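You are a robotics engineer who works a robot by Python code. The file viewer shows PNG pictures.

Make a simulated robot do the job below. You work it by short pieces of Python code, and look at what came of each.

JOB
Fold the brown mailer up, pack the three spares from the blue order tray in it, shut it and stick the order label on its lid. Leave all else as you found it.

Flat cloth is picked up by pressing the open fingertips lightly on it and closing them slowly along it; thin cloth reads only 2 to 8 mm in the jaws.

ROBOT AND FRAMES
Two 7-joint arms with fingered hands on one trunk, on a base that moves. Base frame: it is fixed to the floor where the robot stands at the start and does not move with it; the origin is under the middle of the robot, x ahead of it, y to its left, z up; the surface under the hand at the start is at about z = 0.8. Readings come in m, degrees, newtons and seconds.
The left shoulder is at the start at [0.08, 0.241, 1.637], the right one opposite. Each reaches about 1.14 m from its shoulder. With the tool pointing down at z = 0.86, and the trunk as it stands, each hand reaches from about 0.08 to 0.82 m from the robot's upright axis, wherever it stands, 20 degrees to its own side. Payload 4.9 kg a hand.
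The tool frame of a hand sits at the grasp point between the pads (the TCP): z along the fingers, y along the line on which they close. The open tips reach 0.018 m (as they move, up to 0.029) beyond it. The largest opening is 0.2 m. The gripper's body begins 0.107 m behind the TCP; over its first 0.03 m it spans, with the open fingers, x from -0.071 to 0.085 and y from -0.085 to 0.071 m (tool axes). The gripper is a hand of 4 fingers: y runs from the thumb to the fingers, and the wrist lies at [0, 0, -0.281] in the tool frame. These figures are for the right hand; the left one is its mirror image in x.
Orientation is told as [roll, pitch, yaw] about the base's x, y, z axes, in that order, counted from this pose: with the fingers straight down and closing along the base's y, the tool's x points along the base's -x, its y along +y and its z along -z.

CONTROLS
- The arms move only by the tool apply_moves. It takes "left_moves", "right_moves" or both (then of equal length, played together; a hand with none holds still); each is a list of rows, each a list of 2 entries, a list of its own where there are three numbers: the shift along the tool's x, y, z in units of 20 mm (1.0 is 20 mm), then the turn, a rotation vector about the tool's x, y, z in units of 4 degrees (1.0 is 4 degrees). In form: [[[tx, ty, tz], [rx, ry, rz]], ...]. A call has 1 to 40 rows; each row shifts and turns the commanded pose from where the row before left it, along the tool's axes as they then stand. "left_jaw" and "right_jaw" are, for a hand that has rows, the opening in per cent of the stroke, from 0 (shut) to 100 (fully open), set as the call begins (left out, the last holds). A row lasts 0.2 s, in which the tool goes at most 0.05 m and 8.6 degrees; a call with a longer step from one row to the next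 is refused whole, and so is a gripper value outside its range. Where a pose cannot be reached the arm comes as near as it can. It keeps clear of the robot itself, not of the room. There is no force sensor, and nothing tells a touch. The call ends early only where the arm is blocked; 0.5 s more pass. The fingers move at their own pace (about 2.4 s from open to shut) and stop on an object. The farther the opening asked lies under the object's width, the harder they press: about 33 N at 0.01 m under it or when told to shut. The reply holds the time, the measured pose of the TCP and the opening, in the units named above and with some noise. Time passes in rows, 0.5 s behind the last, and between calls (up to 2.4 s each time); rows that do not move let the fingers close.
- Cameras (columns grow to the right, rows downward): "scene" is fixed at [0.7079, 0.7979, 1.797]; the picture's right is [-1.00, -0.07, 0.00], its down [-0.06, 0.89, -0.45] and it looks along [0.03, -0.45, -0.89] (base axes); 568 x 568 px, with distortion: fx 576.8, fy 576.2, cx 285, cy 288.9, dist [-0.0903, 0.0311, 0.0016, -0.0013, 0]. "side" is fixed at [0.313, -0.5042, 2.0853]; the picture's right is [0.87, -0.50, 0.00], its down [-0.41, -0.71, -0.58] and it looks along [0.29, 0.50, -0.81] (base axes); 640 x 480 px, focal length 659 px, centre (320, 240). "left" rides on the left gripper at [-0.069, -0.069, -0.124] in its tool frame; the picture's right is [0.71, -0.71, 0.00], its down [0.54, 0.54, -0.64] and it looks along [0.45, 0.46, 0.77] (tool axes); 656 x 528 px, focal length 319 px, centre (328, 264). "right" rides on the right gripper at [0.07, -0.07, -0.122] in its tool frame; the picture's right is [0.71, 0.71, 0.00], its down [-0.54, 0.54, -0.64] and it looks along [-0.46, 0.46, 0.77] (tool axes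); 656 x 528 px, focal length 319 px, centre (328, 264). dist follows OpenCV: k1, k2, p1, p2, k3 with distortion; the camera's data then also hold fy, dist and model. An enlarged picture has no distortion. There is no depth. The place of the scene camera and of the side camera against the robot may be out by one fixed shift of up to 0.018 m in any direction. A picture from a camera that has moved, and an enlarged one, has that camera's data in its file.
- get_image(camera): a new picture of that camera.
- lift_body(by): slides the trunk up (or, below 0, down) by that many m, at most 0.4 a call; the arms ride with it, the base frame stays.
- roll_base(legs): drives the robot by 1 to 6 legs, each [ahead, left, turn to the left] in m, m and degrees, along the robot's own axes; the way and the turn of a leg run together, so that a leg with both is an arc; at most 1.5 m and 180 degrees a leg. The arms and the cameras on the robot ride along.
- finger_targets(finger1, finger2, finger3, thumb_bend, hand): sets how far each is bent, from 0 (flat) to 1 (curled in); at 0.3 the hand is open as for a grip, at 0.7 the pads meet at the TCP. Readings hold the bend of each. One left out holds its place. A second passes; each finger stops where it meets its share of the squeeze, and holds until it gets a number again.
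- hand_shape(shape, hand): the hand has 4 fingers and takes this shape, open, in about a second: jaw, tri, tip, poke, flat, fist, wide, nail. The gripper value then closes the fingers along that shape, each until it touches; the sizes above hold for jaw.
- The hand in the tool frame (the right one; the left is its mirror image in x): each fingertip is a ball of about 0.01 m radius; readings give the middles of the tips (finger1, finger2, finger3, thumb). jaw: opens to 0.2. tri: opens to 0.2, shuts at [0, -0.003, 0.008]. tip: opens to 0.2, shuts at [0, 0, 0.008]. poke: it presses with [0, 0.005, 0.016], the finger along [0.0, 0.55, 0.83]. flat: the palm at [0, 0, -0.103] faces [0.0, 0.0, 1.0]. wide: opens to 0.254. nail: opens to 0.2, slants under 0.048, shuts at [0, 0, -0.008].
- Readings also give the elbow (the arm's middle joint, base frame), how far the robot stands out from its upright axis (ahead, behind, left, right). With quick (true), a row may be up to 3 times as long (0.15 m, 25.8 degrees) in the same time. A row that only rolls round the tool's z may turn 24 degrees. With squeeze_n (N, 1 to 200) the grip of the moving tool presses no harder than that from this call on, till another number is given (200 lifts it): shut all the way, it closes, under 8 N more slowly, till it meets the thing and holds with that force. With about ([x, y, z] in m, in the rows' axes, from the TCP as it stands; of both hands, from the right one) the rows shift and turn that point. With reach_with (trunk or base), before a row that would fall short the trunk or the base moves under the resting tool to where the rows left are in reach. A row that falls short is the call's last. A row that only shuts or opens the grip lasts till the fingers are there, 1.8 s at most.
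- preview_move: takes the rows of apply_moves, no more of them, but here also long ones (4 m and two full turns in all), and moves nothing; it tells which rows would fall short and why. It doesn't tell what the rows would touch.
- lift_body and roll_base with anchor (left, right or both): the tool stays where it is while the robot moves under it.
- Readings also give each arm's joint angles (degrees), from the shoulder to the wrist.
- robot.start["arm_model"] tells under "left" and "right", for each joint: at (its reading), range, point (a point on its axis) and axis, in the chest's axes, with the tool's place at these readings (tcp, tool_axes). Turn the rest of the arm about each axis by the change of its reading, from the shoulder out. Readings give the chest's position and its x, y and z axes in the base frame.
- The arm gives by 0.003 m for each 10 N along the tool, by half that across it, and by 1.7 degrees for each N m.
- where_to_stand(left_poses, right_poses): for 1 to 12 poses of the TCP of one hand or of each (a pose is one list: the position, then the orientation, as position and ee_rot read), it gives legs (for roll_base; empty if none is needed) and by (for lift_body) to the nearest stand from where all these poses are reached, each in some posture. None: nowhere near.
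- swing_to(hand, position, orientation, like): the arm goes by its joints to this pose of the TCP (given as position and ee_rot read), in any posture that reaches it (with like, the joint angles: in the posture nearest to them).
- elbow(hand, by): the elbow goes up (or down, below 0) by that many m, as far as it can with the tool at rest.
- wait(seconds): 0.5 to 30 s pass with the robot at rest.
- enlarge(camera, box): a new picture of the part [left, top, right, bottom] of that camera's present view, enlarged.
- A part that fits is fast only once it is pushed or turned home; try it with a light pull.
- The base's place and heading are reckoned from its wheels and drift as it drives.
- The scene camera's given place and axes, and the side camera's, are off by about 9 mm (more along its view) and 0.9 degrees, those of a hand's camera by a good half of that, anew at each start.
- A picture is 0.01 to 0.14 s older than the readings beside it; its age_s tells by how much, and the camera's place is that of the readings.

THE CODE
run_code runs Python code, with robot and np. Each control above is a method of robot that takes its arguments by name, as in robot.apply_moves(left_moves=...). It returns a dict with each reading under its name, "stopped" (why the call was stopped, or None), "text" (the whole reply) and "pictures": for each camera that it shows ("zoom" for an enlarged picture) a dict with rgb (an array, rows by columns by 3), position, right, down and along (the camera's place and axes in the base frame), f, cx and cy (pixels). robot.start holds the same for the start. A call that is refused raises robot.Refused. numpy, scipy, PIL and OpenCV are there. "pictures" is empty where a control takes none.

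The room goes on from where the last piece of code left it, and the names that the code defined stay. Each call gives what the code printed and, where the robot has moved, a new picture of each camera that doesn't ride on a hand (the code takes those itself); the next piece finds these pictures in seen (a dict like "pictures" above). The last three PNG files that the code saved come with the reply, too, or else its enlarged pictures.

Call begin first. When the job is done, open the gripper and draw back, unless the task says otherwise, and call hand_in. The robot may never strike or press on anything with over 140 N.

Request:
begin()

```text
The code runs in /workdir/runs/start0.
t: 0.0
left_position: [0.4895, 0.4721, 1.0483]
left_ee_rot: [-0.1, 0.1, -0.1]
left_width: 0.1998
left_shape: jaw
left_bend: [0.3, 0.3, 0.3, 0.3]
left_fingertips: [[-0.1101, -0.0003, 0.0082], [0.0007, 0.1099, 0.0083], [0.1099, 0.0004, 0.0087], [0.0001, -0.1101, 0.0081]]
left_joint angles: [24.6, 4.4, 5.2, 110.8, -0.4, -115.0, 60.1]
left_elbow: [0.1498, 0.2775, 1.1969]
right_position: [0.6709, -0.0495, 1.0822]
right_ee_rot: [-0.1, 0.1, -0.1]
right_width: 0.2001
right_shape: jaw
right_bend: [0.3, 0.3, 0.3, 0.3]
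right_fingertips: [[0.1085, -0.0003, 0.0085], [0.0007, 0.1091, 0.0079], [-0.1091, -0.0003, 0.008], [0.0001, -0.1105, 0.0086]]
right_joint angles: [1.3, 26.0, -26.8, 88.6, 12.2, -111.6, -62.3]
right_elbow: [0.3112, -0.2268, 1.2525]
trunk travel left (down, up): [-0.654, 0.186]
robot x, y, heading: [0.0017, 0.0006, -0.1]
stands out: [0.791, 0.3, 0.593, 0.319]
chest position: [0.0058, 0.0023, 1.6367]
chest axes: [[1.0, 0.0, -0.0036], [0.0, 1.0, -0.001], [0.0036, 0.001, 1.0]]
at 0 s; pictures: scene, side
```

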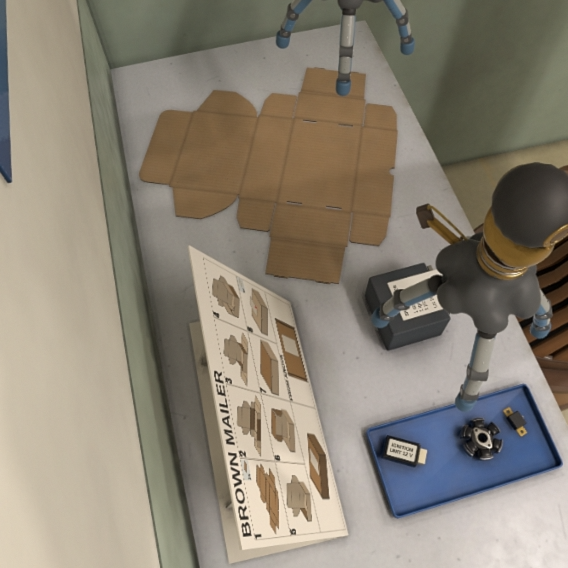

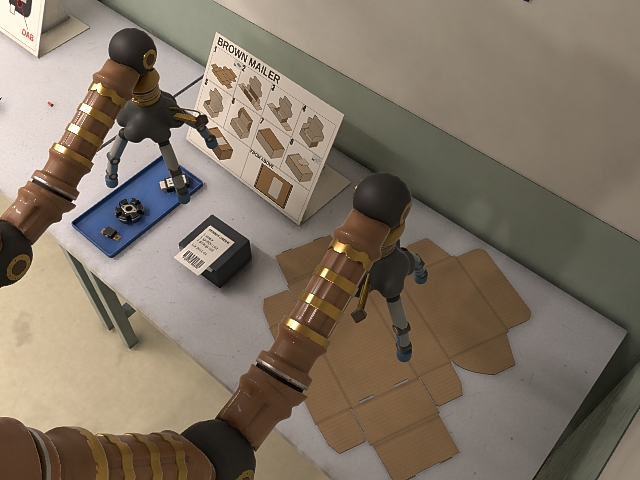

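```python
from PIL import Image
import json
print({k:(v if k not in('pictures',) else list(v.keys())) for k,v in robot.start.items()})
r=robot.enlarge(camera='side',box=[180,25,350,230])
Image.fromarray(r['pictures']['zoom']['rgb']).save('a.png')
print(r['pictures']['zoom']['rgb'].shape)
r=robot.enlarge(camera='scene',box=[180,240,360,560])
Image.fromarray(r['pictures']['zoom']['rgb']).rotate(-90,expand=True).save('b.png')
r=robot.get_image(camera='left')
Image.fromarray(r['pictures']['left']['rgb']).save('c.png')
```

```text
{'stopped': None, 'text': 't: 0.0\nleft_position: [0.4895, 0.4721, 1.0483]\nleft_ee_rot: [-0.1, 0.1, -0.1]\nleft_width: 0.1998\nleft_shape: jaw\nleft_bend: [0.3, 0.3, 0.3, 0.3]\nleft_fingertips: [[-0.1101, -0.0003, 0.0082], [0.0007, 0.1099, 0.0083], [0.1099, 0.0004, 0.0087], [0.0001, -0.1101, 0.0081]]\nleft_joint angles: [24.6, 4.4, 5.2, 110.8, -0.4, -115.0, 60.1]\nleft_elbow: [0.1498, 0.2775, 1.1969]\nright_position: [0.6709, -0.0495, 1.0822]\nright_ee_rot: [-0.1, 0.1, -0.1]\nright_width: 0.2001\nright_shape: jaw\nright_bend: [0.3, 0.3, 0.3, 0.3]\nright_fingertips: [[0.1085, -0.0003, 0.0085], [0.0007, 0.1091, 0.0079], [-0.1091, -0.0003, 0.008], [0.0001, -0.1105, 0.0086]]\nright_joint angles: [1.3, 26.0, -26.8, 88.6, 12.2, -111.6, -62.3]\nright_elbow: [0.3112, -0.2268, 1.2525]\ntrunk travel left (down, up): [-0.654, 0.186]\nrobot x, y, heading: [0.0017, 0.0006, -0.1]\nstands out: [0.791, 0.3, 0.593, 0.319]\nchest position: [0.0058, 0.0023, 1.6367]\nchest axes: [[1.0, 0.0, -0.0036], [0.0, 1.0, -0.001], [0.0036, 0.001, 1.0]]', 't': 0.0, 'left_position': [0.4895, 0.4721, 1.0483], 'left_ee_rot': [-0.1, 0.1, -0.1], 'left_width': 0.1998, 'left_shape': 'jaw', 'left_bend': [0.3, 0.3, 0.3, 0.3], 'left_fingertips': [[-0.1101, -0.0003, 0.0082], [0.0007, 0.1099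, 0.0083], [0.1099, 0.0004, 0.0087], [0.0001, -0.1101, 0.0081]], 'left_joint angles': [24.6, 4.4, 5.2, 110.8, -0.4, -115.0, 60.1], 'left_elbow': [0.1498, 0.2775, 1.1969], 'right_position': [0.6709, -0.0495, 1.0822], 'right_ee_rot': [-0.1, 0.1, -0.1], 'right_width': 0.2001, 'right_shape': 'jaw', 'right_bend': [0.3, 0.3, 0.3, 0.3], 'right_fingertips': [[0.1085, -0.0003, 0.0085], [0.0007, 0.1091, 0.0079], [-0.1091, -0.0003, 0.008], [0.0001, -0.1105, 0.0086]], 'right_joint angles': [1.3, 26.0, -26.8, 88.6, 12.2, -111.6, -62.3], 'right_elbow': [0.3112, -0.2268, 1.2525], 'trunk travel left (down, up)': [-0.654, 0.186], 'robot x, y, heading': [0.0017, 0.0006, -0.1], 'stands out': [0.791, 0.3, 0.593, 0.319], 'chest position': [0.0058, 0.0023, 1.6367], 'chest axes': [[1.0, 0.0, -0.0036], [0.0, 1.0, -0.001], [0.0036, 0.001, 1.0]], 'pictures': ['scene', 'right', 'left', 'side'], 'arm_model': {'left': {'at': [24.56, 4.35, 5.25, 110.76, -0.36, -114.96, 60.06], 'range': [[-107.0, 107.0], [-66.0, 124.0], [-147.0, 147.0], [2.0, 147.0], [-164.0, 164.0], [-115.0, 115.0], [-172.0, 172.0]], 'point': [[0.0737, 0.2391, 0.111], [0.0741, 0.2393, 0.0007], [0.0838, 0.2436, -0.1331], [0.1424, 0.2743, -0.4418], [0.2613, 0.3426, -0.4228], [0.4811, 0.4695, -0.3029], [0.4815, 0.4696, -0.3729]], 'axis': [[-0.0036, -0.001, 1.0], [0.4156, -0.9095, 0.0006], [-0.0726, -0.0326, 0.9968], [0.4968, -0.8678, 0.0078], [-0.783, -0.4521, -0.4273], [0.4992, -0.8665, 0.0021], [-0.0062, -0.0011, 1.0]], 'slides': [False, False, False, False, False, False, False], 'tcp': [0.4828, 0.4698, -0.5836], 'tool_axes': [[-1.0, 0.0, -0.0062], [0.0, 1.0, 0.0011], [0.0062, 0.0011, -1.0]]}, 'right': {'at': [1.33, 25.99, -26.83, 88.64, 12.21, -111.56, -62.32], 'range': [[-107.0, 107.0], [-66.0, 124.0], [-147.0, 147.0], [2.0, 147.0],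 [-164.0, 164.0], [-115.0, 115.0], [-172.0, 172.0]], 'point': [[0.0737, -0.2427, 0.1105], [0.0741, -0.2426, 0.0002], [0.1333, -0.2439, -0.1202], [0.305, -0.2289, -0.3848], [0.431, -0.1726, -0.373], [0.6615, -0.0514, -0.2684], [0.6619, -0.0514, -0.3384]], 'axis': [[0.0036, 0.001, -1.0], [-0.0233, -0.9997, -0.0011], [0.4413, -0.0093, -0.8973], [0.3841, -0.9017, 0.1982], [0.8213, 0.4318, 0.3729], [0.4646, -0.8855, 0.0021], [0.0061, 0.0009, -1.0]], 'slides': [False, False, False, False, False, False, False], 'tcp': [0.6632, -0.0512, -0.5491], 'tool_axes': [[-1.0, -0.0001, -0.0061], [-0.0001, 1.0, 0.0009], [0.0061, 0.0009, -1.0]]}}}
(480, 640, 3)
at 0 s; pictures: a.png, b.png, c.png
```

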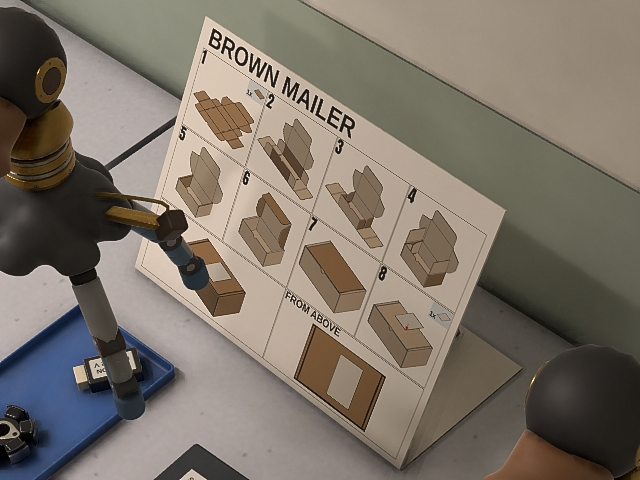

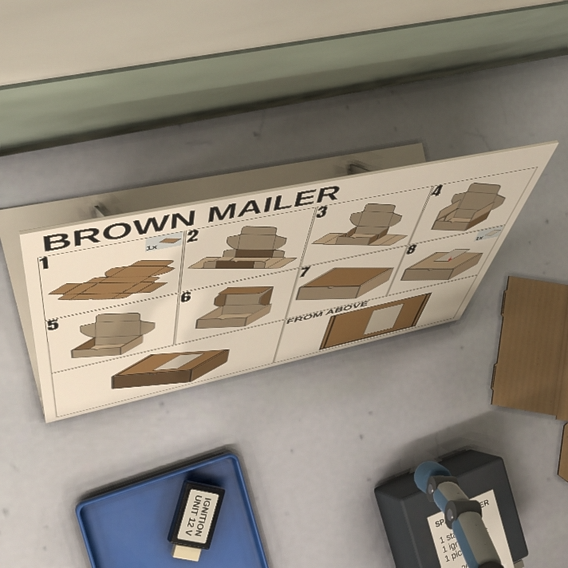

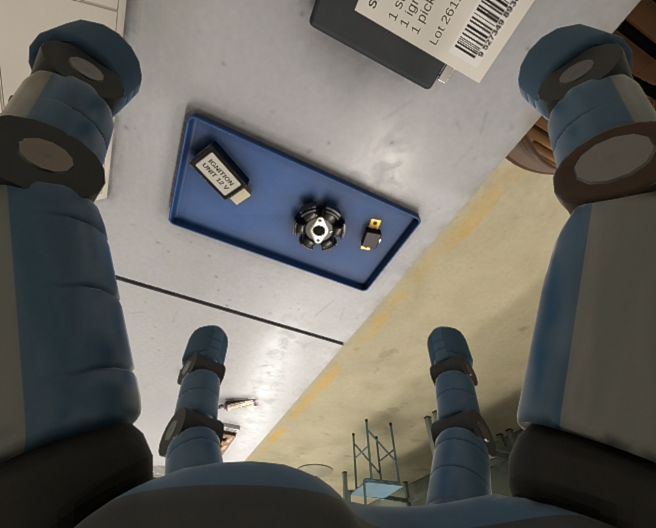

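```python
def zoom(cam,box,name=None):
    r=robot.enlarge(camera=cam,box=box)
    p=r['pictures']['zoom']
    if name: Image.fromarray(p['rgb']).save(name)
    return p
zoom('side',[200,45,290,130],'a.png')
zoom('side',[255,80,345,165],'b.png')
zoom('side',[190,85,280,170],'c.png')
```

```text
at 0 s; pictures: a.png, b.png, c.png
```

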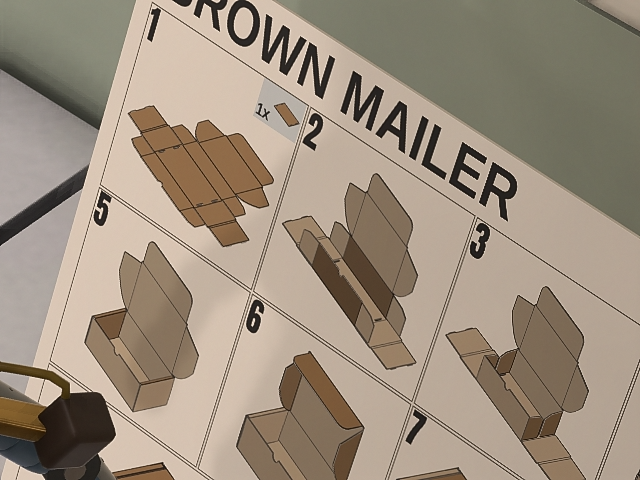

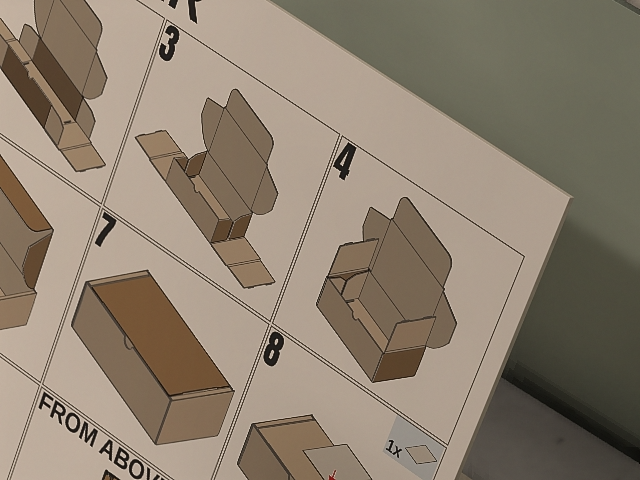

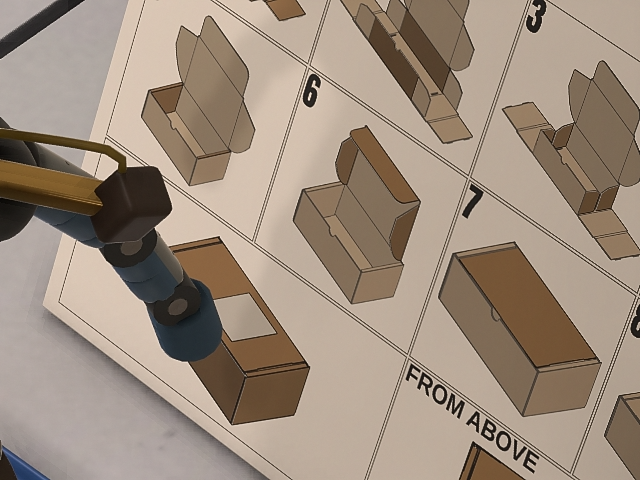

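```python
zoom('side',[235,120,325,215],'a.png')
p_blank=zoom('scene',[130,50,410,300],'b.png')
r=robot.get_image(camera='right')
Image.fromarray(r['pictures']['right']['rgb']).save('c.png')
for k,v in robot.start['pictures'].items(): print(k,{a:b for a,b in v.items() if a!='rgb'})
print({a:b for a,b in p_blank.items() if a!='rgb'})
```

```text
scene {'position': array([0.7079, 0.7979, 1.797 ]), 'right': array([-0.9975, -0.0702,  0.    ]), 'down': array([-0.0626,  0.8891, -0.4535]), 'along': array([ 0.0318, -0.4524, -0.8913]), 'f': 576.8, 'cx': 285.0, 'cy': 288.9, 'fy': 576.2, 'dist': array([-0.0903,  0.0311,  0.0016, -0.0013,  0.    ]), 'model': 'radial', 'age_s': 0.018}
right {'position': array([ 0.5999, -0.1204,  1.2044]), 'right': array([-0.7088,  0.7054, -0.    ]), 'down': array([0.5409, 0.5435, 0.6419]), 'along': array([ 0.4528,  0.455 , -0.7668]), 'f': 319.0, 'cx': 328.0, 'cy': 264.0, 'age_s': 0.021}
left {'position': array([0.558 , 0.4017, 1.1708]), 'right': array([-0.7071, -0.7071,  0.0025]), 'down': array([-0.5399,  0.5421,  0.644 ]), 'along': array([-0.4567,  0.454 , -0.7651]), 'f': 319.0, 'cx': 328.0, 'cy': 264.0, 'age_s': 0.043}
side {'position': array([ 0.313 , -0.5042,  2.0853]), 'right': array([ 0.8659, -0.5002,  0.    ]), 'down': array([-0.4077, -0.7057, -0.5795]), 'along': array([ 0.2899,  0.5018, -0.815 ]), 'f': 659.4, 'cx': 320.0, 'cy': 240.0, 'age_s': 0.036}
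{'position': array([0.7079, 0.7979, 1.797 ]), 'right': array([-0.9975, -0.0702,  0.    ]), 'down': array([-0.0626,  0.8891, -0.4535]), 'along': array([ 0.0318, -0.4524, -0.8913]), 'f': 1145.2, 'cx': 314.0, 'cy': 515.8, 'age_s': 0.018}
at 0 s; pictures: a.png, b.png, c.png
```

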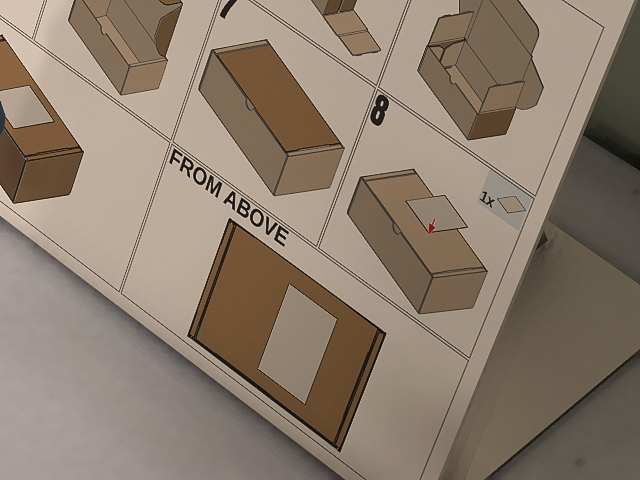

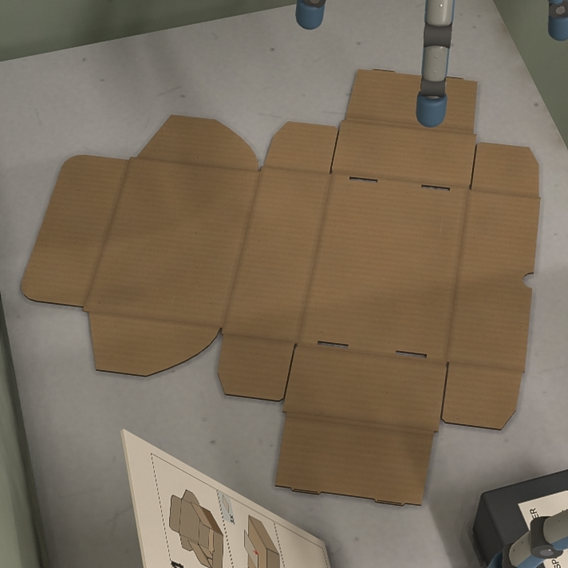

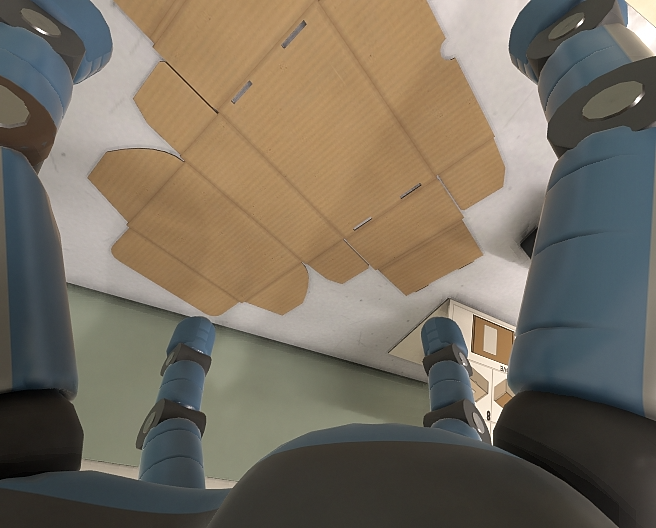

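```python
import cv2
from scipy.spatial.transform import Rotation as Rot
np.set_printoptions(precision=4,suppress=True,linewidth=150)
def camR(p): return np.array([p['right'],p['down'],p['along']],float)
def ray(p,u,v):
    if 'dist' in p and p.get('dist') is not None:
        K=np.array([[p['f'],0,p['cx']],[0,p.get('fy',p['f']),p['cy']],[0,0,1]])
        xy=cv2.undistortPoints(np.array([[[u,v]]],float),K,np.array(p['dist'],float))[0,0]
    else: xy=np.array([(u-p['cx'])/p['f'],(v-p['cy'])/p['f']])
    d=camR(p).T@np.array([xy[0],xy[1],1.]); return np.array(p['position'],float),d/np.linalg.norm(d)
def bp(p,u,v,z=0.8):
    o,d=ray(p,u,v); return o+d*(z-o[2])/d[2]
def proj(p,X):
    X=np.atleast_2d(X); c=(X-p['position'])@camR(p).T
    x=c[:,0]/c[:,2]; y=c[:,1]/c[:,2]
    if 'dist' in p and p.get('dist') is not None:
        k1,k2,p1,p2,k3=p['dist']; r2=x*x+y*y; g=1+k1*r2+k2*r2*r2+k3*r2**3
        x,y=x*g+2*p1*x*y+p2*(r2+2*x*x), y*g+p1*(r2+2*y*y)+2*p2*x*y
    return np.c_[p['f']*x+p['cx'],p.get('fy',p['f'])*y+p['cy']]
def tri(obs):
    A=np.zeros((3,3));b=np.zeros(3)
    for p,u,v in obs:
        o,d=ray(p,u,v);M=np.eye(3)-np.outer(d,d);A+=M;b+=M@o
    X=np.linalg.solve(A,b)
    return X,[np.linalg.norm(np.cross(X-ray(p,u,v)[0],ray(p,u,v)[1])) for p,u,v in obs]
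def ortho(p,x0,x1,y0,y1,z=0.8,res=0.001):
    # top view: image up = +x, image left = +y
    xs=np.arange(x1,x0,-res); ys=np.arange(y1,y0,-res)
    Xg,Yg=np.meshgrid(xs,ys,indexing='ij')
    uv=proj(p,np.c_[Xg.ravel(),Yg.ravel(),np.full(Xg.size,z)]).reshape(*Xg.shape,2).astype(np.float32)
    return cv2.remap(p['rgb'],uv[...,0],uv[...,1],cv2.INTER_CUBIC)
pts={'floor1':(331,173),'floor2':(471,190),'floor3':(447,361),'floor4':(297,343),'front_top_a':(540,198),'front_top_b':(524,372),'lid_h_a':(261,168),'lid_h_b':(221,330),'lid_f_a':(131,157),'lid_f_b':(86,308),'tuck_a':(66,157),'tuck_b':(21,295),'inner_a':(277,486),'inner_b':(421,504),'roll_a':(283,411),'roll_b':(437,431)}
for k,(u,v) in pts.items(): print(k,bp(p_blank,u,v,0.803))
S=robot.start['pictures']
Image.fromarray(ortho(p_blank,0.42,1.1,-0.45,0.25)).save('a.png')
Image.fromarray(ortho(S['right'],0.42,1.1,-0.45,0.25)).save('b.png')
Image.fromarray(ortho(S['side'],0.42,1.1,-0.45,0.25)).save('c.png')
```

```text
floor1 [ 0.7549 -0.1488  0.803 ]
floor2 [ 0.5943 -0.1344  0.803 ]
floor3 [0.6174 0.1024 0.803 ]
floor4 [0.7756 0.0906 0.803 ]
front_top_a [ 0.5161 -0.128   0.803 ]
front_top_b [0.5372 0.1106 0.803 ]
lid_h_a [ 0.8358 -0.1507  0.803 ]
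lid_h_b [0.8574 0.0796 0.803 ]
lid_f_a [ 0.9876 -0.157   0.803 ]
lid_f_b [1.0049 0.061  0.803 ]
tuck_a [ 1.0627 -0.1517  0.803 ]
tuck_b [1.0777 0.0487 0.803 ]
inner_a [0.7821 0.263  0.803 ]
inner_b [0.6398 0.2731 0.803 ]
roll_a [0.7834 0.1758 0.803 ]
roll_b [0.626  0.1886 0.803 ]
at 0 s; pictures: a.png, b.png, c.png
```

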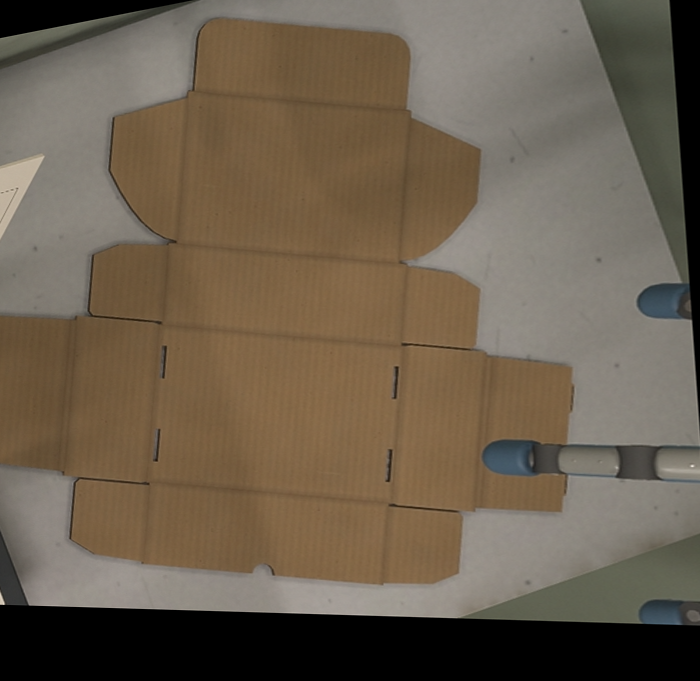

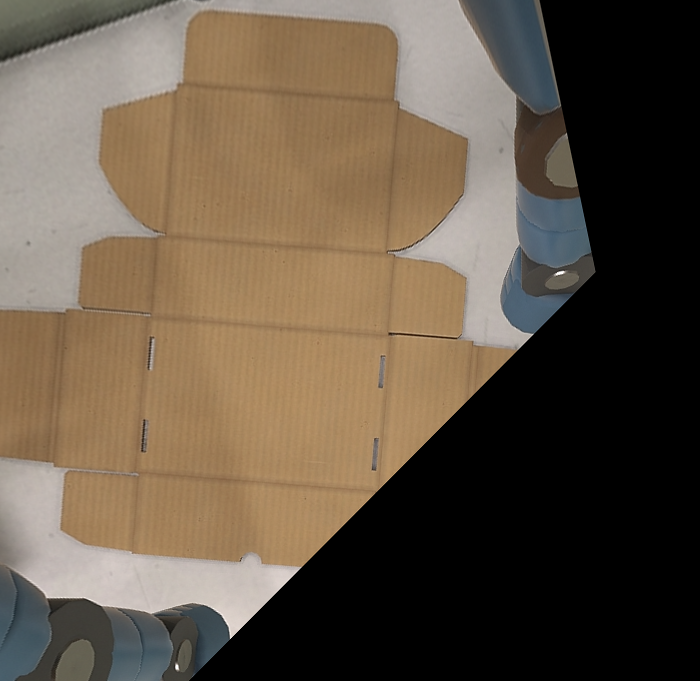

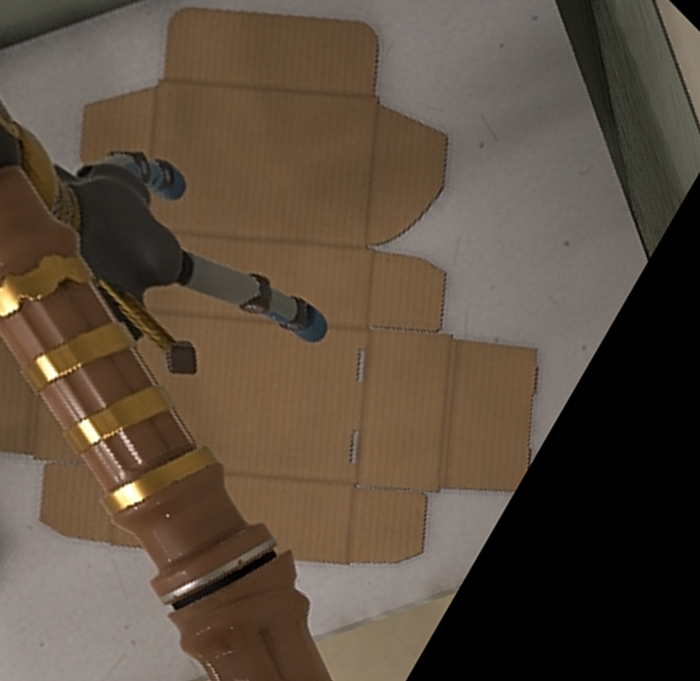

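```python
R0=np.diag([-1.,1.,-1.])
def rpy2R(r): return Rot.from_euler('xyz',r,degrees=True).as_matrix()@R0
def R2rpy(R): return Rot.from_matrix(R@R0).as_euler('xyz',degrees=True)
last=dict(robot.start)
CMD={}
def upd(r):
    global last
    last=r; return r
def meas(h): return np.array(last[h+'_position']),rpy2R(last[h+'_ee_rot'])
def sync(h=None):
    for k in ([h] if h else ['left','right']): CMD[k]=meas(k)
sync()
def tips(h):
    p,R=meas(h); return p+np.array(last[h+'_fingertips'])@R.T
def rows_from(p,R,poses):
    rows=[]
    for q,Q in poses:
        rows.append([list(map(float,R.T@(q-p)/0.02)),list(map(float,Rot.from_matrix(R.T@Q).as_rotvec(degrees=True)/4))]); p,R=q,Q
    return rows
def interp(p,R,q,Q,n):
    rv=Rot.from_matrix(R.T@Q).as_rotvec()
    return [(p+(q-p)*i/n,R@Rot.from_rotvec(rv*i/n).as_matrix()) for i in range(1,n+1)]
def nsteps(p,R,q,Q,step,astep):
    return max(1,int(np.ceil(np.linalg.norm(q-p)/step-1e-9)),int(np.ceil(np.degrees(Rot.from_matrix(R.T@Q).magnitude())/astep-1e-9)))
def status(hs=('left','right')):
    for h in hs:
        p,R=meas(h); e=p-CMD[h][0]; a=Rot.from_matrix(R@CMD[h][1].T).as_rotvec(degrees=True)
        print(h,'p',p,'rpy',last[h+'_ee_rot'],'err mm',np.round(e*1000,1),'deg',np.round(a,1),'w',last[h+'_width'])
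def play(L=None,R=None,verbose=True,**kw):
    n=len(L if L is not None else R)
    for i in range(0,n,40):
        a={}
        for h,P in (('left',L),('right',R)):
            if P is not None: a[h+'_moves']=rows_from(*CMD[h],P[i:i+40])
        r=upd(robot.apply_moves(**a,**kw))
        for h,P in (('left',L),('right',R)):
            if P is not None: CMD[h]=P[i:i+40][-1]
        if r['stopped']:
            print('STOPPED',r['stopped']); status([h for h,P in (('left',L),('right',R)) if P is not None])
            for h,P in (('left',L),('right',R)):
                if P is not None: sync(h)
            return False
    if verbose: status([h for h,P in (('left',L),('right',R)) if P is not None])
    return True
def asR(o,h):
    if o is None: return CMD[h][1]
    o=np.array(o,float); return o if o.shape==(3,3) else rpy2R(o)
def go(h,p=None,o=None,step=0.04,astep=7,jaw=None,**kw):
    q=CMD[h][0] if p is None else np.array(p,float); Q=asR(o,h)
    P=interp(*CMD[h],q,Q,nsteps(*CMD[h],q,Q,step,astep))
    if jaw is not None: kw[h+'_jaw']=jaw
    return play(**{'L' if h=='left' else 'R':P},**kw)
def go2(pl,ol,pr,orr,step=0.04,astep=7,**kw):
    ql=CMD['left'][0] if pl is None else np.array(pl,float); qr=CMD['right'][0] if pr is None else np.array(pr,float)
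    Ql=asR(ol,'left');Qr=asR(orr,'right')
    n=max(nsteps(*CMD['left'],ql,Ql,step,astep),nsteps(*CMD['right'],qr,Qr,step,astep))
    return play(L=interp(*CMD['left'],ql,Ql,n),R=interp(*CMD['right'],qr,Qr,n),**kw)
def shot(cam,name=None):
    r=robot.get_image(camera=cam); p=r['pictures'][cam]
    if name: Image.fromarray(p['rgb']).save(name)
    return p
for b in [0,0.1,0.2,0.3,0.4,0.5,0.6,0.7,0.8,0.9,1.0]:
    r=upd(robot.finger_targets(finger2=b,hand='right'))
    print(b,r['right_bend'],r['right_fingertips'][1],r['right_width'],r['t'])
print(r['text'])
print(r.keys())
```

```text
0 [0.3, 0.05, 0.3, 0.3] [0.0007, 0.1395, -0.0107] 0.1398 1.7
0.1 [0.3, 0.1, 0.3, 0.3] [0.0, 0.1385, -0.0101] 0.1398 2.6
0.2 [0.3, 0.2, 0.3, 0.3] [0.0, 0.1254, -0.0001] 0.1397 3.5
0.3 [0.3, 0.3, 0.3, 0.3] [-0.0002, 0.1101, 0.0078] 0.1397 4.4
0.4 [0.3, 0.38, 0.3, 0.31] [-0.0004, 0.0906, 0.0086] 0.1397 5.7
0.5 [0.3, 0.5, 0.3, 0.31] [0.0, 0.06, 0.0087] 0.1397 6.6
0.6 [0.3, 0.59, 0.3, 0.32] [0.0005, 0.0358, 0.0092] 0.1397 7.6
0.7 [0.3, 0.69, 0.3, 0.32] [-0.0001, 0.0128, 0.0086] 0.1398 8.8
0.8 [0.3, 0.79, 0.3, 0.32] [-0.0002, -0.0092, -0.0084] 0.1399 9.8
0.9 [0.3, 0.9, 0.3, 0.3] [0.0002, -0.0224, -0.0327] 0.1399 11.1
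1.0 [0.3, 1.0, 0.3, 0.06] [-0.0007, -0.0262, -0.057] 0.1399 12.2
t: 12.2
left_position: [0.4897, 0.4721, 1.0482]
left_ee_rot: [-0.1, 0.1, -0.1]
left_width: 0.1998
left_shape: jaw
left_bend: [0.3, 0.3, 0.3, 0.3]
left_fingertips: [[-0.1101, -0.0003, 0.0082], [0.0007, 0.1099, 0.0083], [0.1099, 0.0004, 0.0087], [0.0001, -0.1101, 0.0081]]
left_joint angles: [24.6, 4.4, 5.3, 110.7, -0.3, -115.0, 60.1]
left_elbow: [0.1498, 0.2775, 1.1969]
right_position: [0.6698, -0.05, 1.0845]
right_ee_rot: [-0.1, 0.1, -0.1]
right_width: 0.1399
right_shape: fingers
right_bend: [0.3, 1.0, 0.3, 0.06]
right_fingertips: [[0.1085, -0.0003, 0.0085], [-0.0007, -0.0262, -0.057], [-0.1091, -0.0003, 0.008], [0.0001, -0.1105, 0.0086]]
right_joint angles: [1.4, 25.9, -26.8, 88.9, 12.2, -111.8, -62.4]
right_elbow: [0.3084, -0.2267, 1.2513]
trunk travel left (down, up): [-0.654, 0.186]
robot x, y, heading: [0.0017, 0.0006, -0.1]
stands out: [0.79, 0.3, 0.593, 0.319]
chest position: [0.0058, 0.0023, 1.6367]
chest axes: [[1.0, 0.0, -0.0036], [0.0, 1.0, -0.001], [0.0036, 0.001, 1.0]]
dict_keys(['stopped', 'text', 't', 'left_position', 'left_ee_rot', 'left_width', 'left_shape', 'left_bend', 'left_fingertips', 'left_joint angles', 'left_elbow', 'right_position', 'right_ee_rot', 'right_width', 'right_shape', 'right_bend', 'right_fingertips', 'right_joint angles', 'right_elbow', 'trunk travel left (down, up)', 'robot x, y, heading', 'stands out', 'chest position', 'chest axes', 'pictures'])
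at 12 s; pictures: scene, side
```

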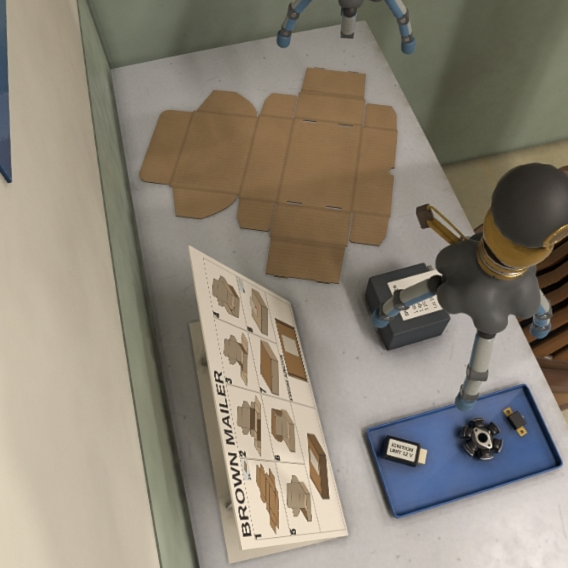

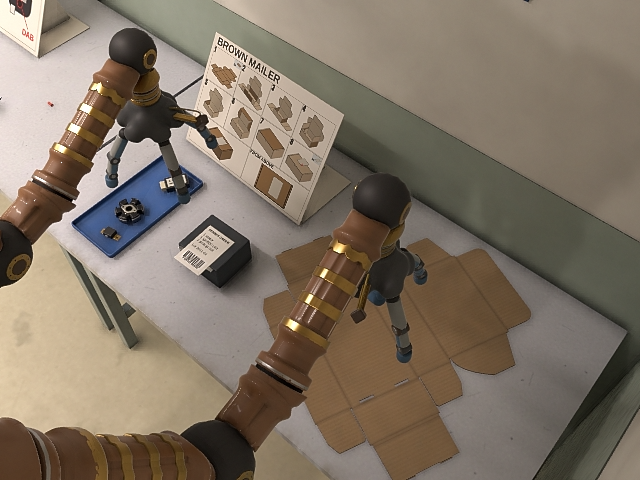

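```python
ims=[]
for s in ['jaw','nail','tip','poke','flat','fist','wide','tri']:
    r=upd(robot.hand_shape(shape=s,hand='right')); r=upd(robot.wait(seconds=1))
    print(s,r['right_bend'],r['right_fingertips'],r['right_width'],r['right_position'])
    ims.append(cv2.resize(zoom('side',[320,200,480,380])['rgb'],(400,300)))
Image.fromarray(np.vstack([np.hstack(ims[:4]),np.hstack(ims[4:])])).save('a.png')
r=upd(robot.hand_shape(shape='jaw',hand='right'))
```

```text
jaw [0.3, 0.3, 0.3, 0.3] [[0.1097, 0.0011, 0.0079], [0.0002, 0.1106, 0.0089], [-0.11, -0.0003, 0.0075], [0.0001, -0.1098, 0.0082]] 0.2 [0.6698, -0.05, 1.0845]
nail [0.0, 0.3, 0.0, 0.3] [[0.1458, 0.0004, -0.0127], [0.0002, 0.1106, 0.0089], [-0.146, -0.0003, -0.0129], [-0.0004, -0.1102, 0.0088]] 0.2 [0.6698, -0.05, 1.0845]
tip [0.0, 0.3, 0.0, 0.3] [[0.1458, 0.0004, -0.0127], [0.0002, 0.1106, 0.0089], [-0.146, -0.0003, -0.0129], [-0.0004, -0.1102, 0.0088]] 0.2 [0.6698, -0.05, 1.0845]
poke [0.75, 0.75, 0.75, 0.8] [[0.0337, 0.0002, -0.0392], [0.0003, 0.0336, -0.0378], [-0.0351, -0.0003, -0.0391], [-0.0003, 0.0005, 0.0076]] 0.0 [0.6698, -0.05, 1.0845]
flat [0.57, 0.56, 0.57, 0.77] [[0.032, 0.0052, 0.0185], [-0.0011, 0.036, 0.0197], [-0.0322, 0.0047, 0.0186], [-0.0002, 0.0268, -0.0105]] 0.0 [0.6698, -0.05, 1.0845]
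fist [1.0, 0.94, 0.99, 1.0] [[-0.0144, 0.0031, -0.0972], [0.0119, -0.0226, -0.0428], [0.0152, -0.0009, -0.0559], [-0.0003, 0.0008, -0.0867]] 0.0 [0.6698, -0.05, 1.0845]
wide [0.11, 0.11, 0.11, 0.0] [[0.1386, 0.0007, -0.0091], [0.0002, 0.1381, -0.0096], [-0.1381, 0.0006, -0.0087], [-0.0004, -0.1372, -0.0121]] 0.2538 [0.6698, -0.05, 1.0845]
tri [0.3, 0.3, 0.3, 0.3] [[0.1101, -0.0002, 0.0073], [-0.0002, 0.1096, 0.0082], [-0.1092, 0.0004, 0.0078], [0.0003, -0.1103, 0.0093]] 0.2001 [0.6698, -0.05, 1.0845]
at 29 s; pictures: scene, side, a.png
```

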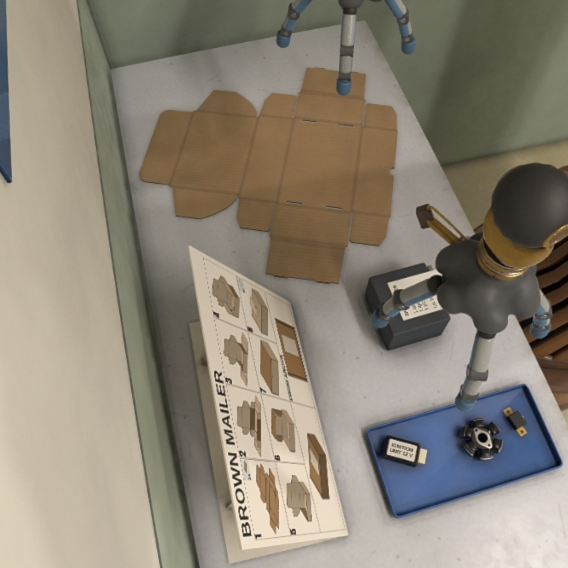

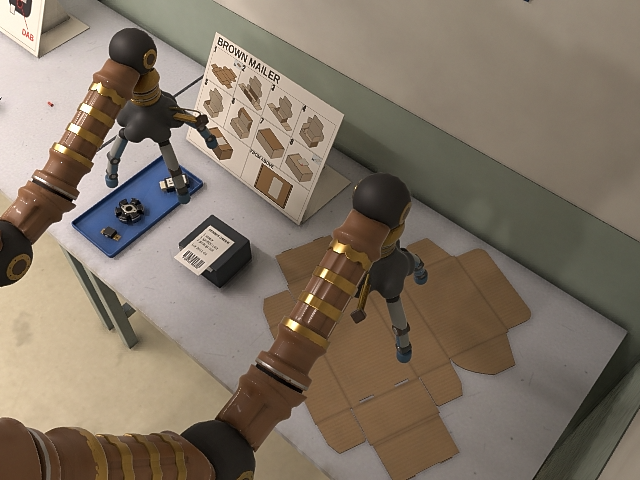

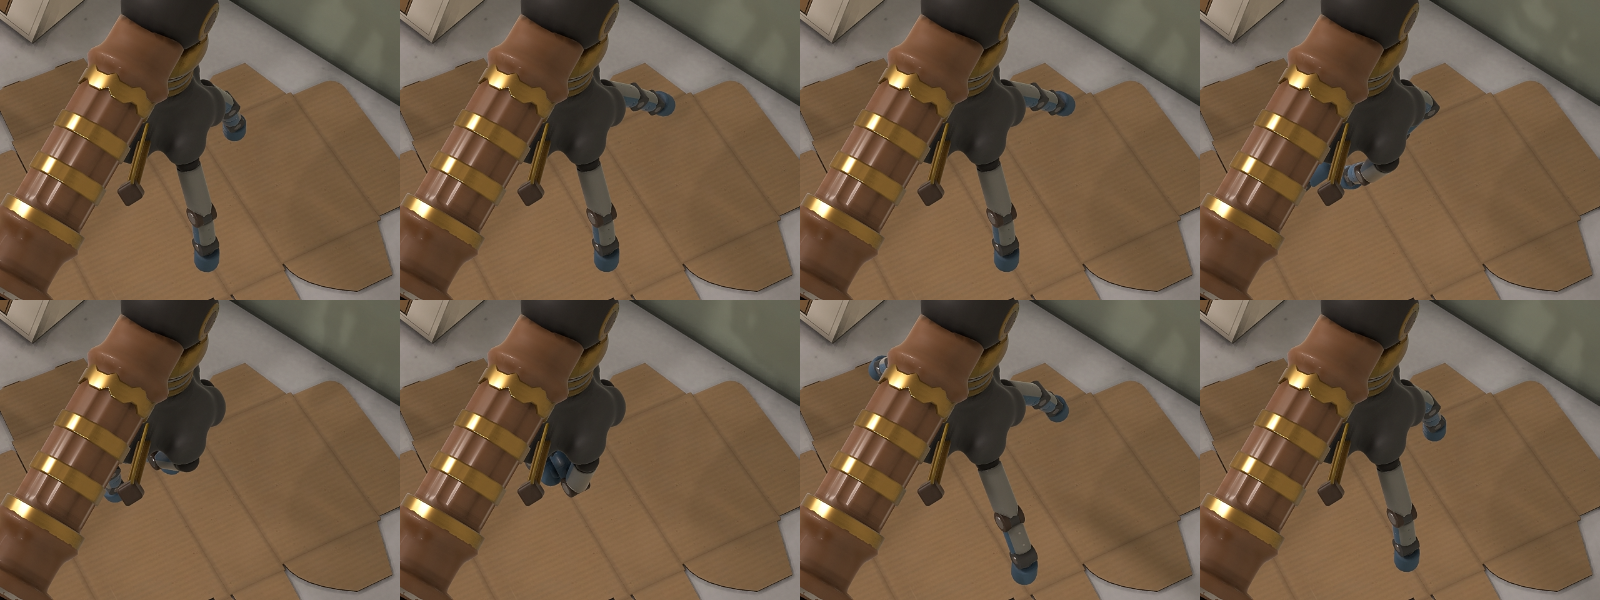

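```python
sync()
VR=[]
def view(h,store):
    p=shot(h); upd(robot.wait(seconds=0.5)); p['tcp']=meas(h); store.append(p); return p
upd(robot.hand_shape(shape='wide',hand='right'))
for pos,o in [([0.67,-0.05,1.08],[0,0,0]),([0.62,-0.12,1.0],[0,0,0]),([0.62,-0.05,1.02],[0,0,-45]),([0.64,0.03,1.02],[0,0,-80]),([0.68,-0.12,1.02],[0,0,45]),([0.72,-0.08,1.05],[0,0,90]),([0.66,-0.02,1.02],[0,20,-45]),([0.72,-0.05,0.96],[0,0,-45])]:
    ok=go('right',pos,o)
    if not ok: break
    upd(robot.wait(seconds=0.5))
    view('right',VR)
print(last['right_joint angles'])
ims=[cv2.resize(p['rgb'],(492,396)) for p in VR]
while len(ims)<8: ims.append(ims[0]*0)
Image.fromarray(np.vstack([np.hstack(ims[:4]),np.hstack(ims[4:8])])).save('a.png')
```

```text
right p [ 0.6706 -0.0512  1.0781] rpy [-0.1, 0.1, -0.1] err mm [ 0.6 -1.2 -1.9] deg [-0.1  0.1 -0.1] w 0.2528
right p [ 0.6205 -0.1167  0.9999] rpy [0.0, 0.0, -0.1] err mm [ 0.5  3.3 -0.1] deg [-0.  -0.  -0.1] w 0.2526
right p [ 0.6201 -0.049   1.0191] rpy [-0.3, -0.1, -45.2] err mm [ 0.1  1.  -0.9] deg [-0.3  0.1 -0.2] w 0.2526
right p [0.64   0.0302 1.0181] rpy [0.3, 0.1, -79.8] err mm [ 0.   0.2 -1.9] deg [ 0.2 -0.3  0.2] w 0.2526
right p [ 0.6808 -0.1204  1.0191] rpy [0.2, -0.1, 45.6] err mm [ 0.8 -0.4 -0.9] deg [0.2 0.1 0.6] w 0.2526
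right p [ 0.7203 -0.0804  1.0481] rpy [0.2, 0.1, 90.2] err mm [ 0.3 -0.4 -1.9] deg [-0.1  0.2  0.2] w 0.2526
right p [ 0.6582 -0.0192  1.019 ] rpy [-0.1, 20.4, -45.2] err mm [-1.8  0.8 -1. ] deg [ 0.2  0.3 -0.2] w 0.2526
right p [ 0.7196 -0.051   0.957 ] rpy [-0.2, 0.4, -44.9] err mm [-0.4 -1.  -3. ] deg [0.1 0.4 0.1] w 0.2526
[-6.3, 29.2, -17.5, 64.3, 8.6, -92.3, -23.1]
at 54 s; pictures: scene, side, a.png
```

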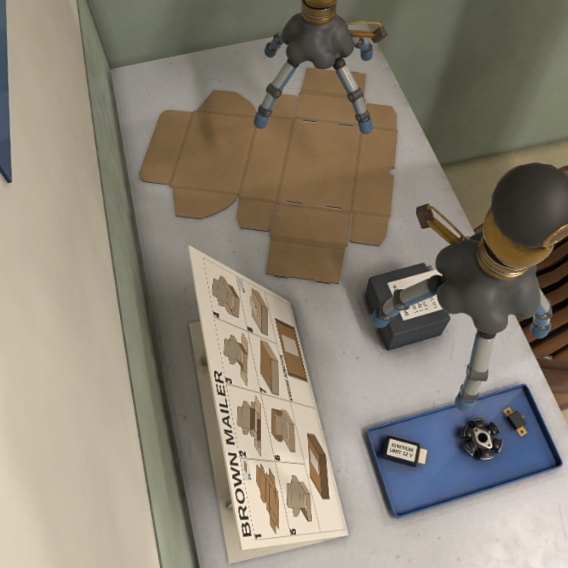

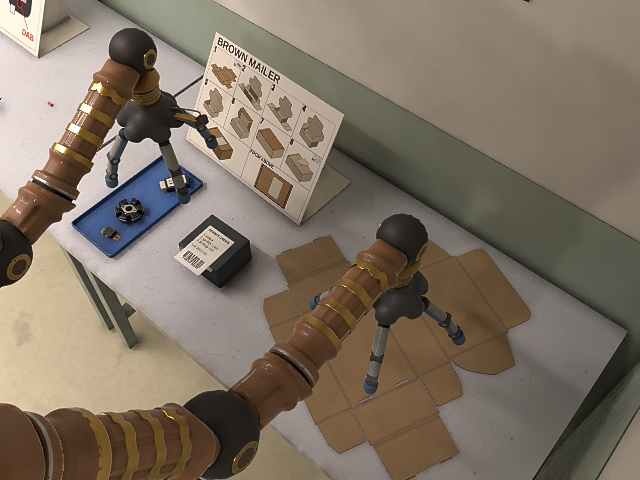

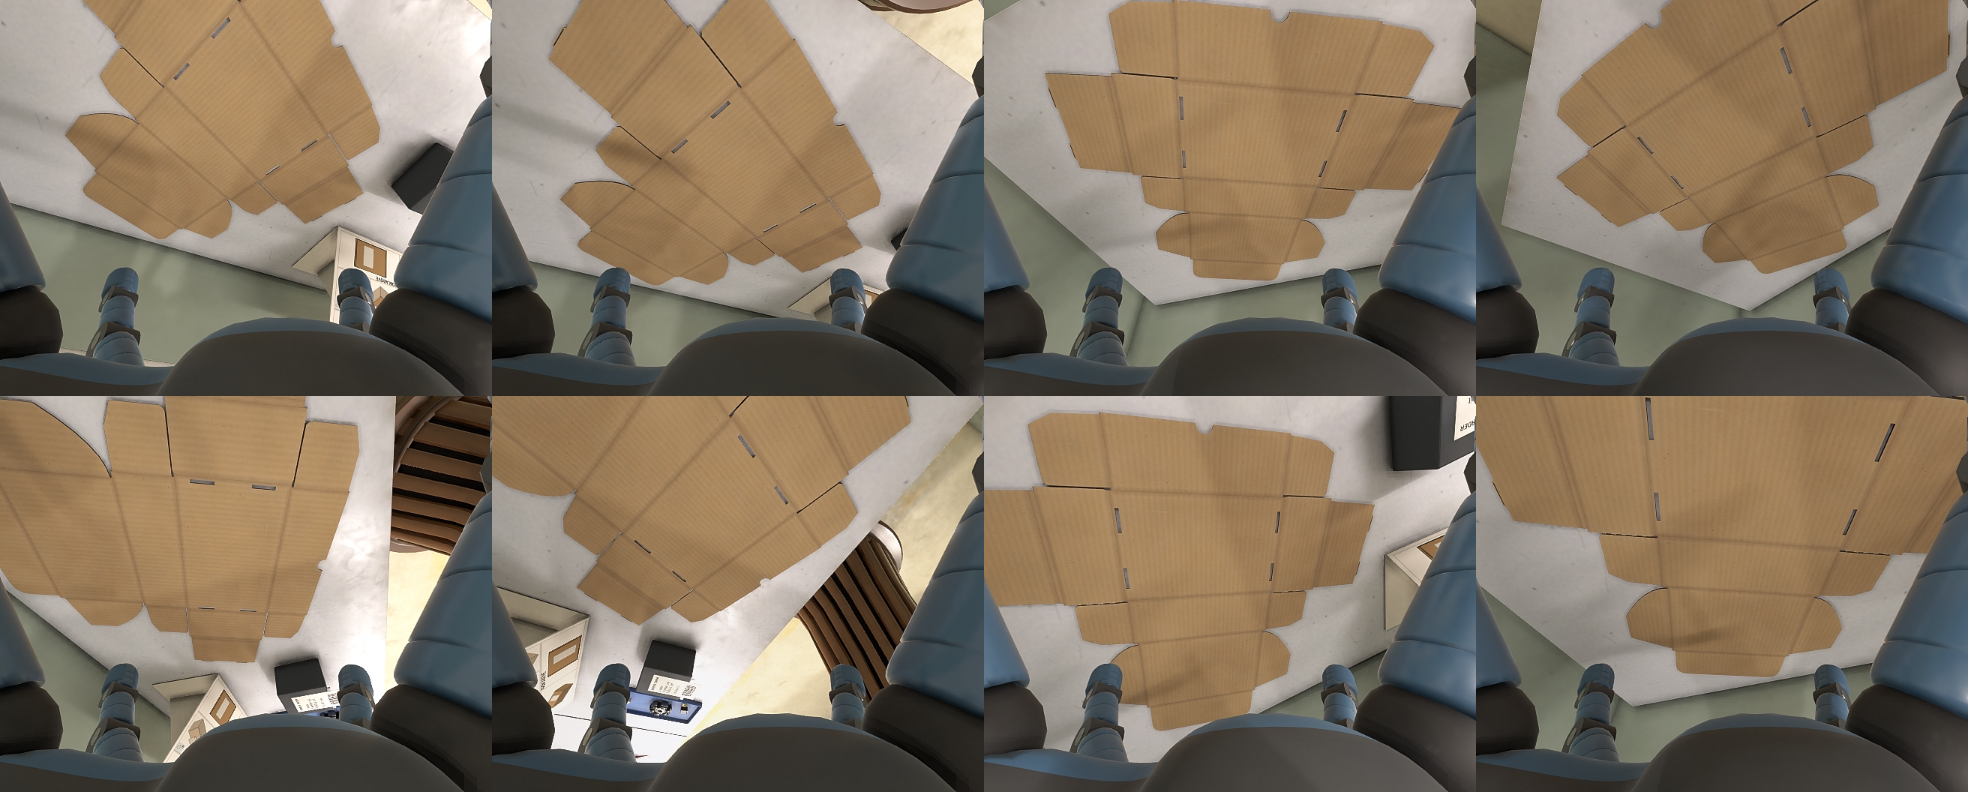

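```python
VL=[]
go('right',[0.68,-0.1,1.08],[0,0,0]); go('right',[0.5,-0.35,1.1],[0,0,0])
upd(robot.hand_shape(shape='wide',hand='left'))
for pos,o in [([0.52,0.3,1.08],[0,0,0]),([0.62,0.08,1.04],[0,0,0]),([0.62,0.0,1.02],[0,0,-45]),([0.66,-0.02,1.02],[0,0,-90]),([0.70,0.0,1.04],[0,0,-135]),([0.68,0.03,1.0],[0,0,-45]),([0.66,0.05,1.04],[0,0,45]),([0.66,0.03,1.02],[-20,0,45]) ]:
    ok=go('left',pos,o)
    if not ok: break
    upd(robot.wait(seconds=0.5))
    view('left',VL)
print(last['left_joint angles'])
ims=[cv2.resize(p['rgb'],(492,396)) for p in VL]
while len(ims)<8: ims.append(ims[0]*0)
Image.fromarray(np.vstack([np.hstack(ims[:4]),np.hstack(ims[4:8])])).save('a.png')
```

```text
right p [ 0.6809 -0.1016  1.0791] rpy [-0.1, 0.2, 0.0] err mm [ 0.9 -1.6 -0.9] deg [-0.1  0.2  0. ] w 0.2526
right p [ 0.5009 -0.3482  1.0998] rpy [0.2, 0.0, -0.2] err mm [ 0.9  1.8 -0.2] deg [ 0.2 -0.  -0.2] w 0.2526
left p [0.5205 0.2971 1.0783] rpy [0.0, 0.1, -0.1] err mm [ 0.5 -2.9 -1.7] deg [ 0.   0.1 -0.1] w 0.2539
left p [0.6203 0.0768 1.0413] rpy [0.3, -0.1, 0.1] err mm [ 0.3 -3.2  1.3] deg [ 0.3 -0.1  0.1] w 0.2539
left p [ 0.6206 -0.0022  1.0192] rpy [-0.1, 0.1, -45.2] err mm [ 0.6 -2.2 -0.8] deg [ 0.   0.1 -0.2] w 0.2539
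left p [ 0.6599 -0.0198  1.0211] rpy [0.2, 0.1, -90.0] err mm [-0.1  0.2  1.1] deg [ 0.1 -0.2 -0. ] w 0.2539
left p [ 0.7019 -0.0001  1.0413] rpy [0.0, -0.1, -135.1] err mm [ 1.9 -0.1  1.3] deg [-0.1  0.1 -0.1] w 0.2539
left p [0.6807 0.0312 1.    ] rpy [-0.1, 0.1, -44.8] err mm [0.7 1.2 0. ] deg [-0.   0.1  0.2] w 0.2539
left p [0.6605 0.0505 1.0411] rpy [-0.1, -0.2, 45.0] err mm [0.5 0.5 1.1] deg [ 0.1 -0.2 -0. ] w 0.2539
left p [0.6611 0.0294 1.0205] rpy [-19.8, 0.0, 44.9] err mm [ 1.1 -0.6  0.5] deg [ 0.1  0.1 -0.1] w 0.2539
[-66.8, 66.9, 115.0, 96.7, -41.1, -69.7, 87.5]
at 91 s; pictures: scene, side, a.png
```

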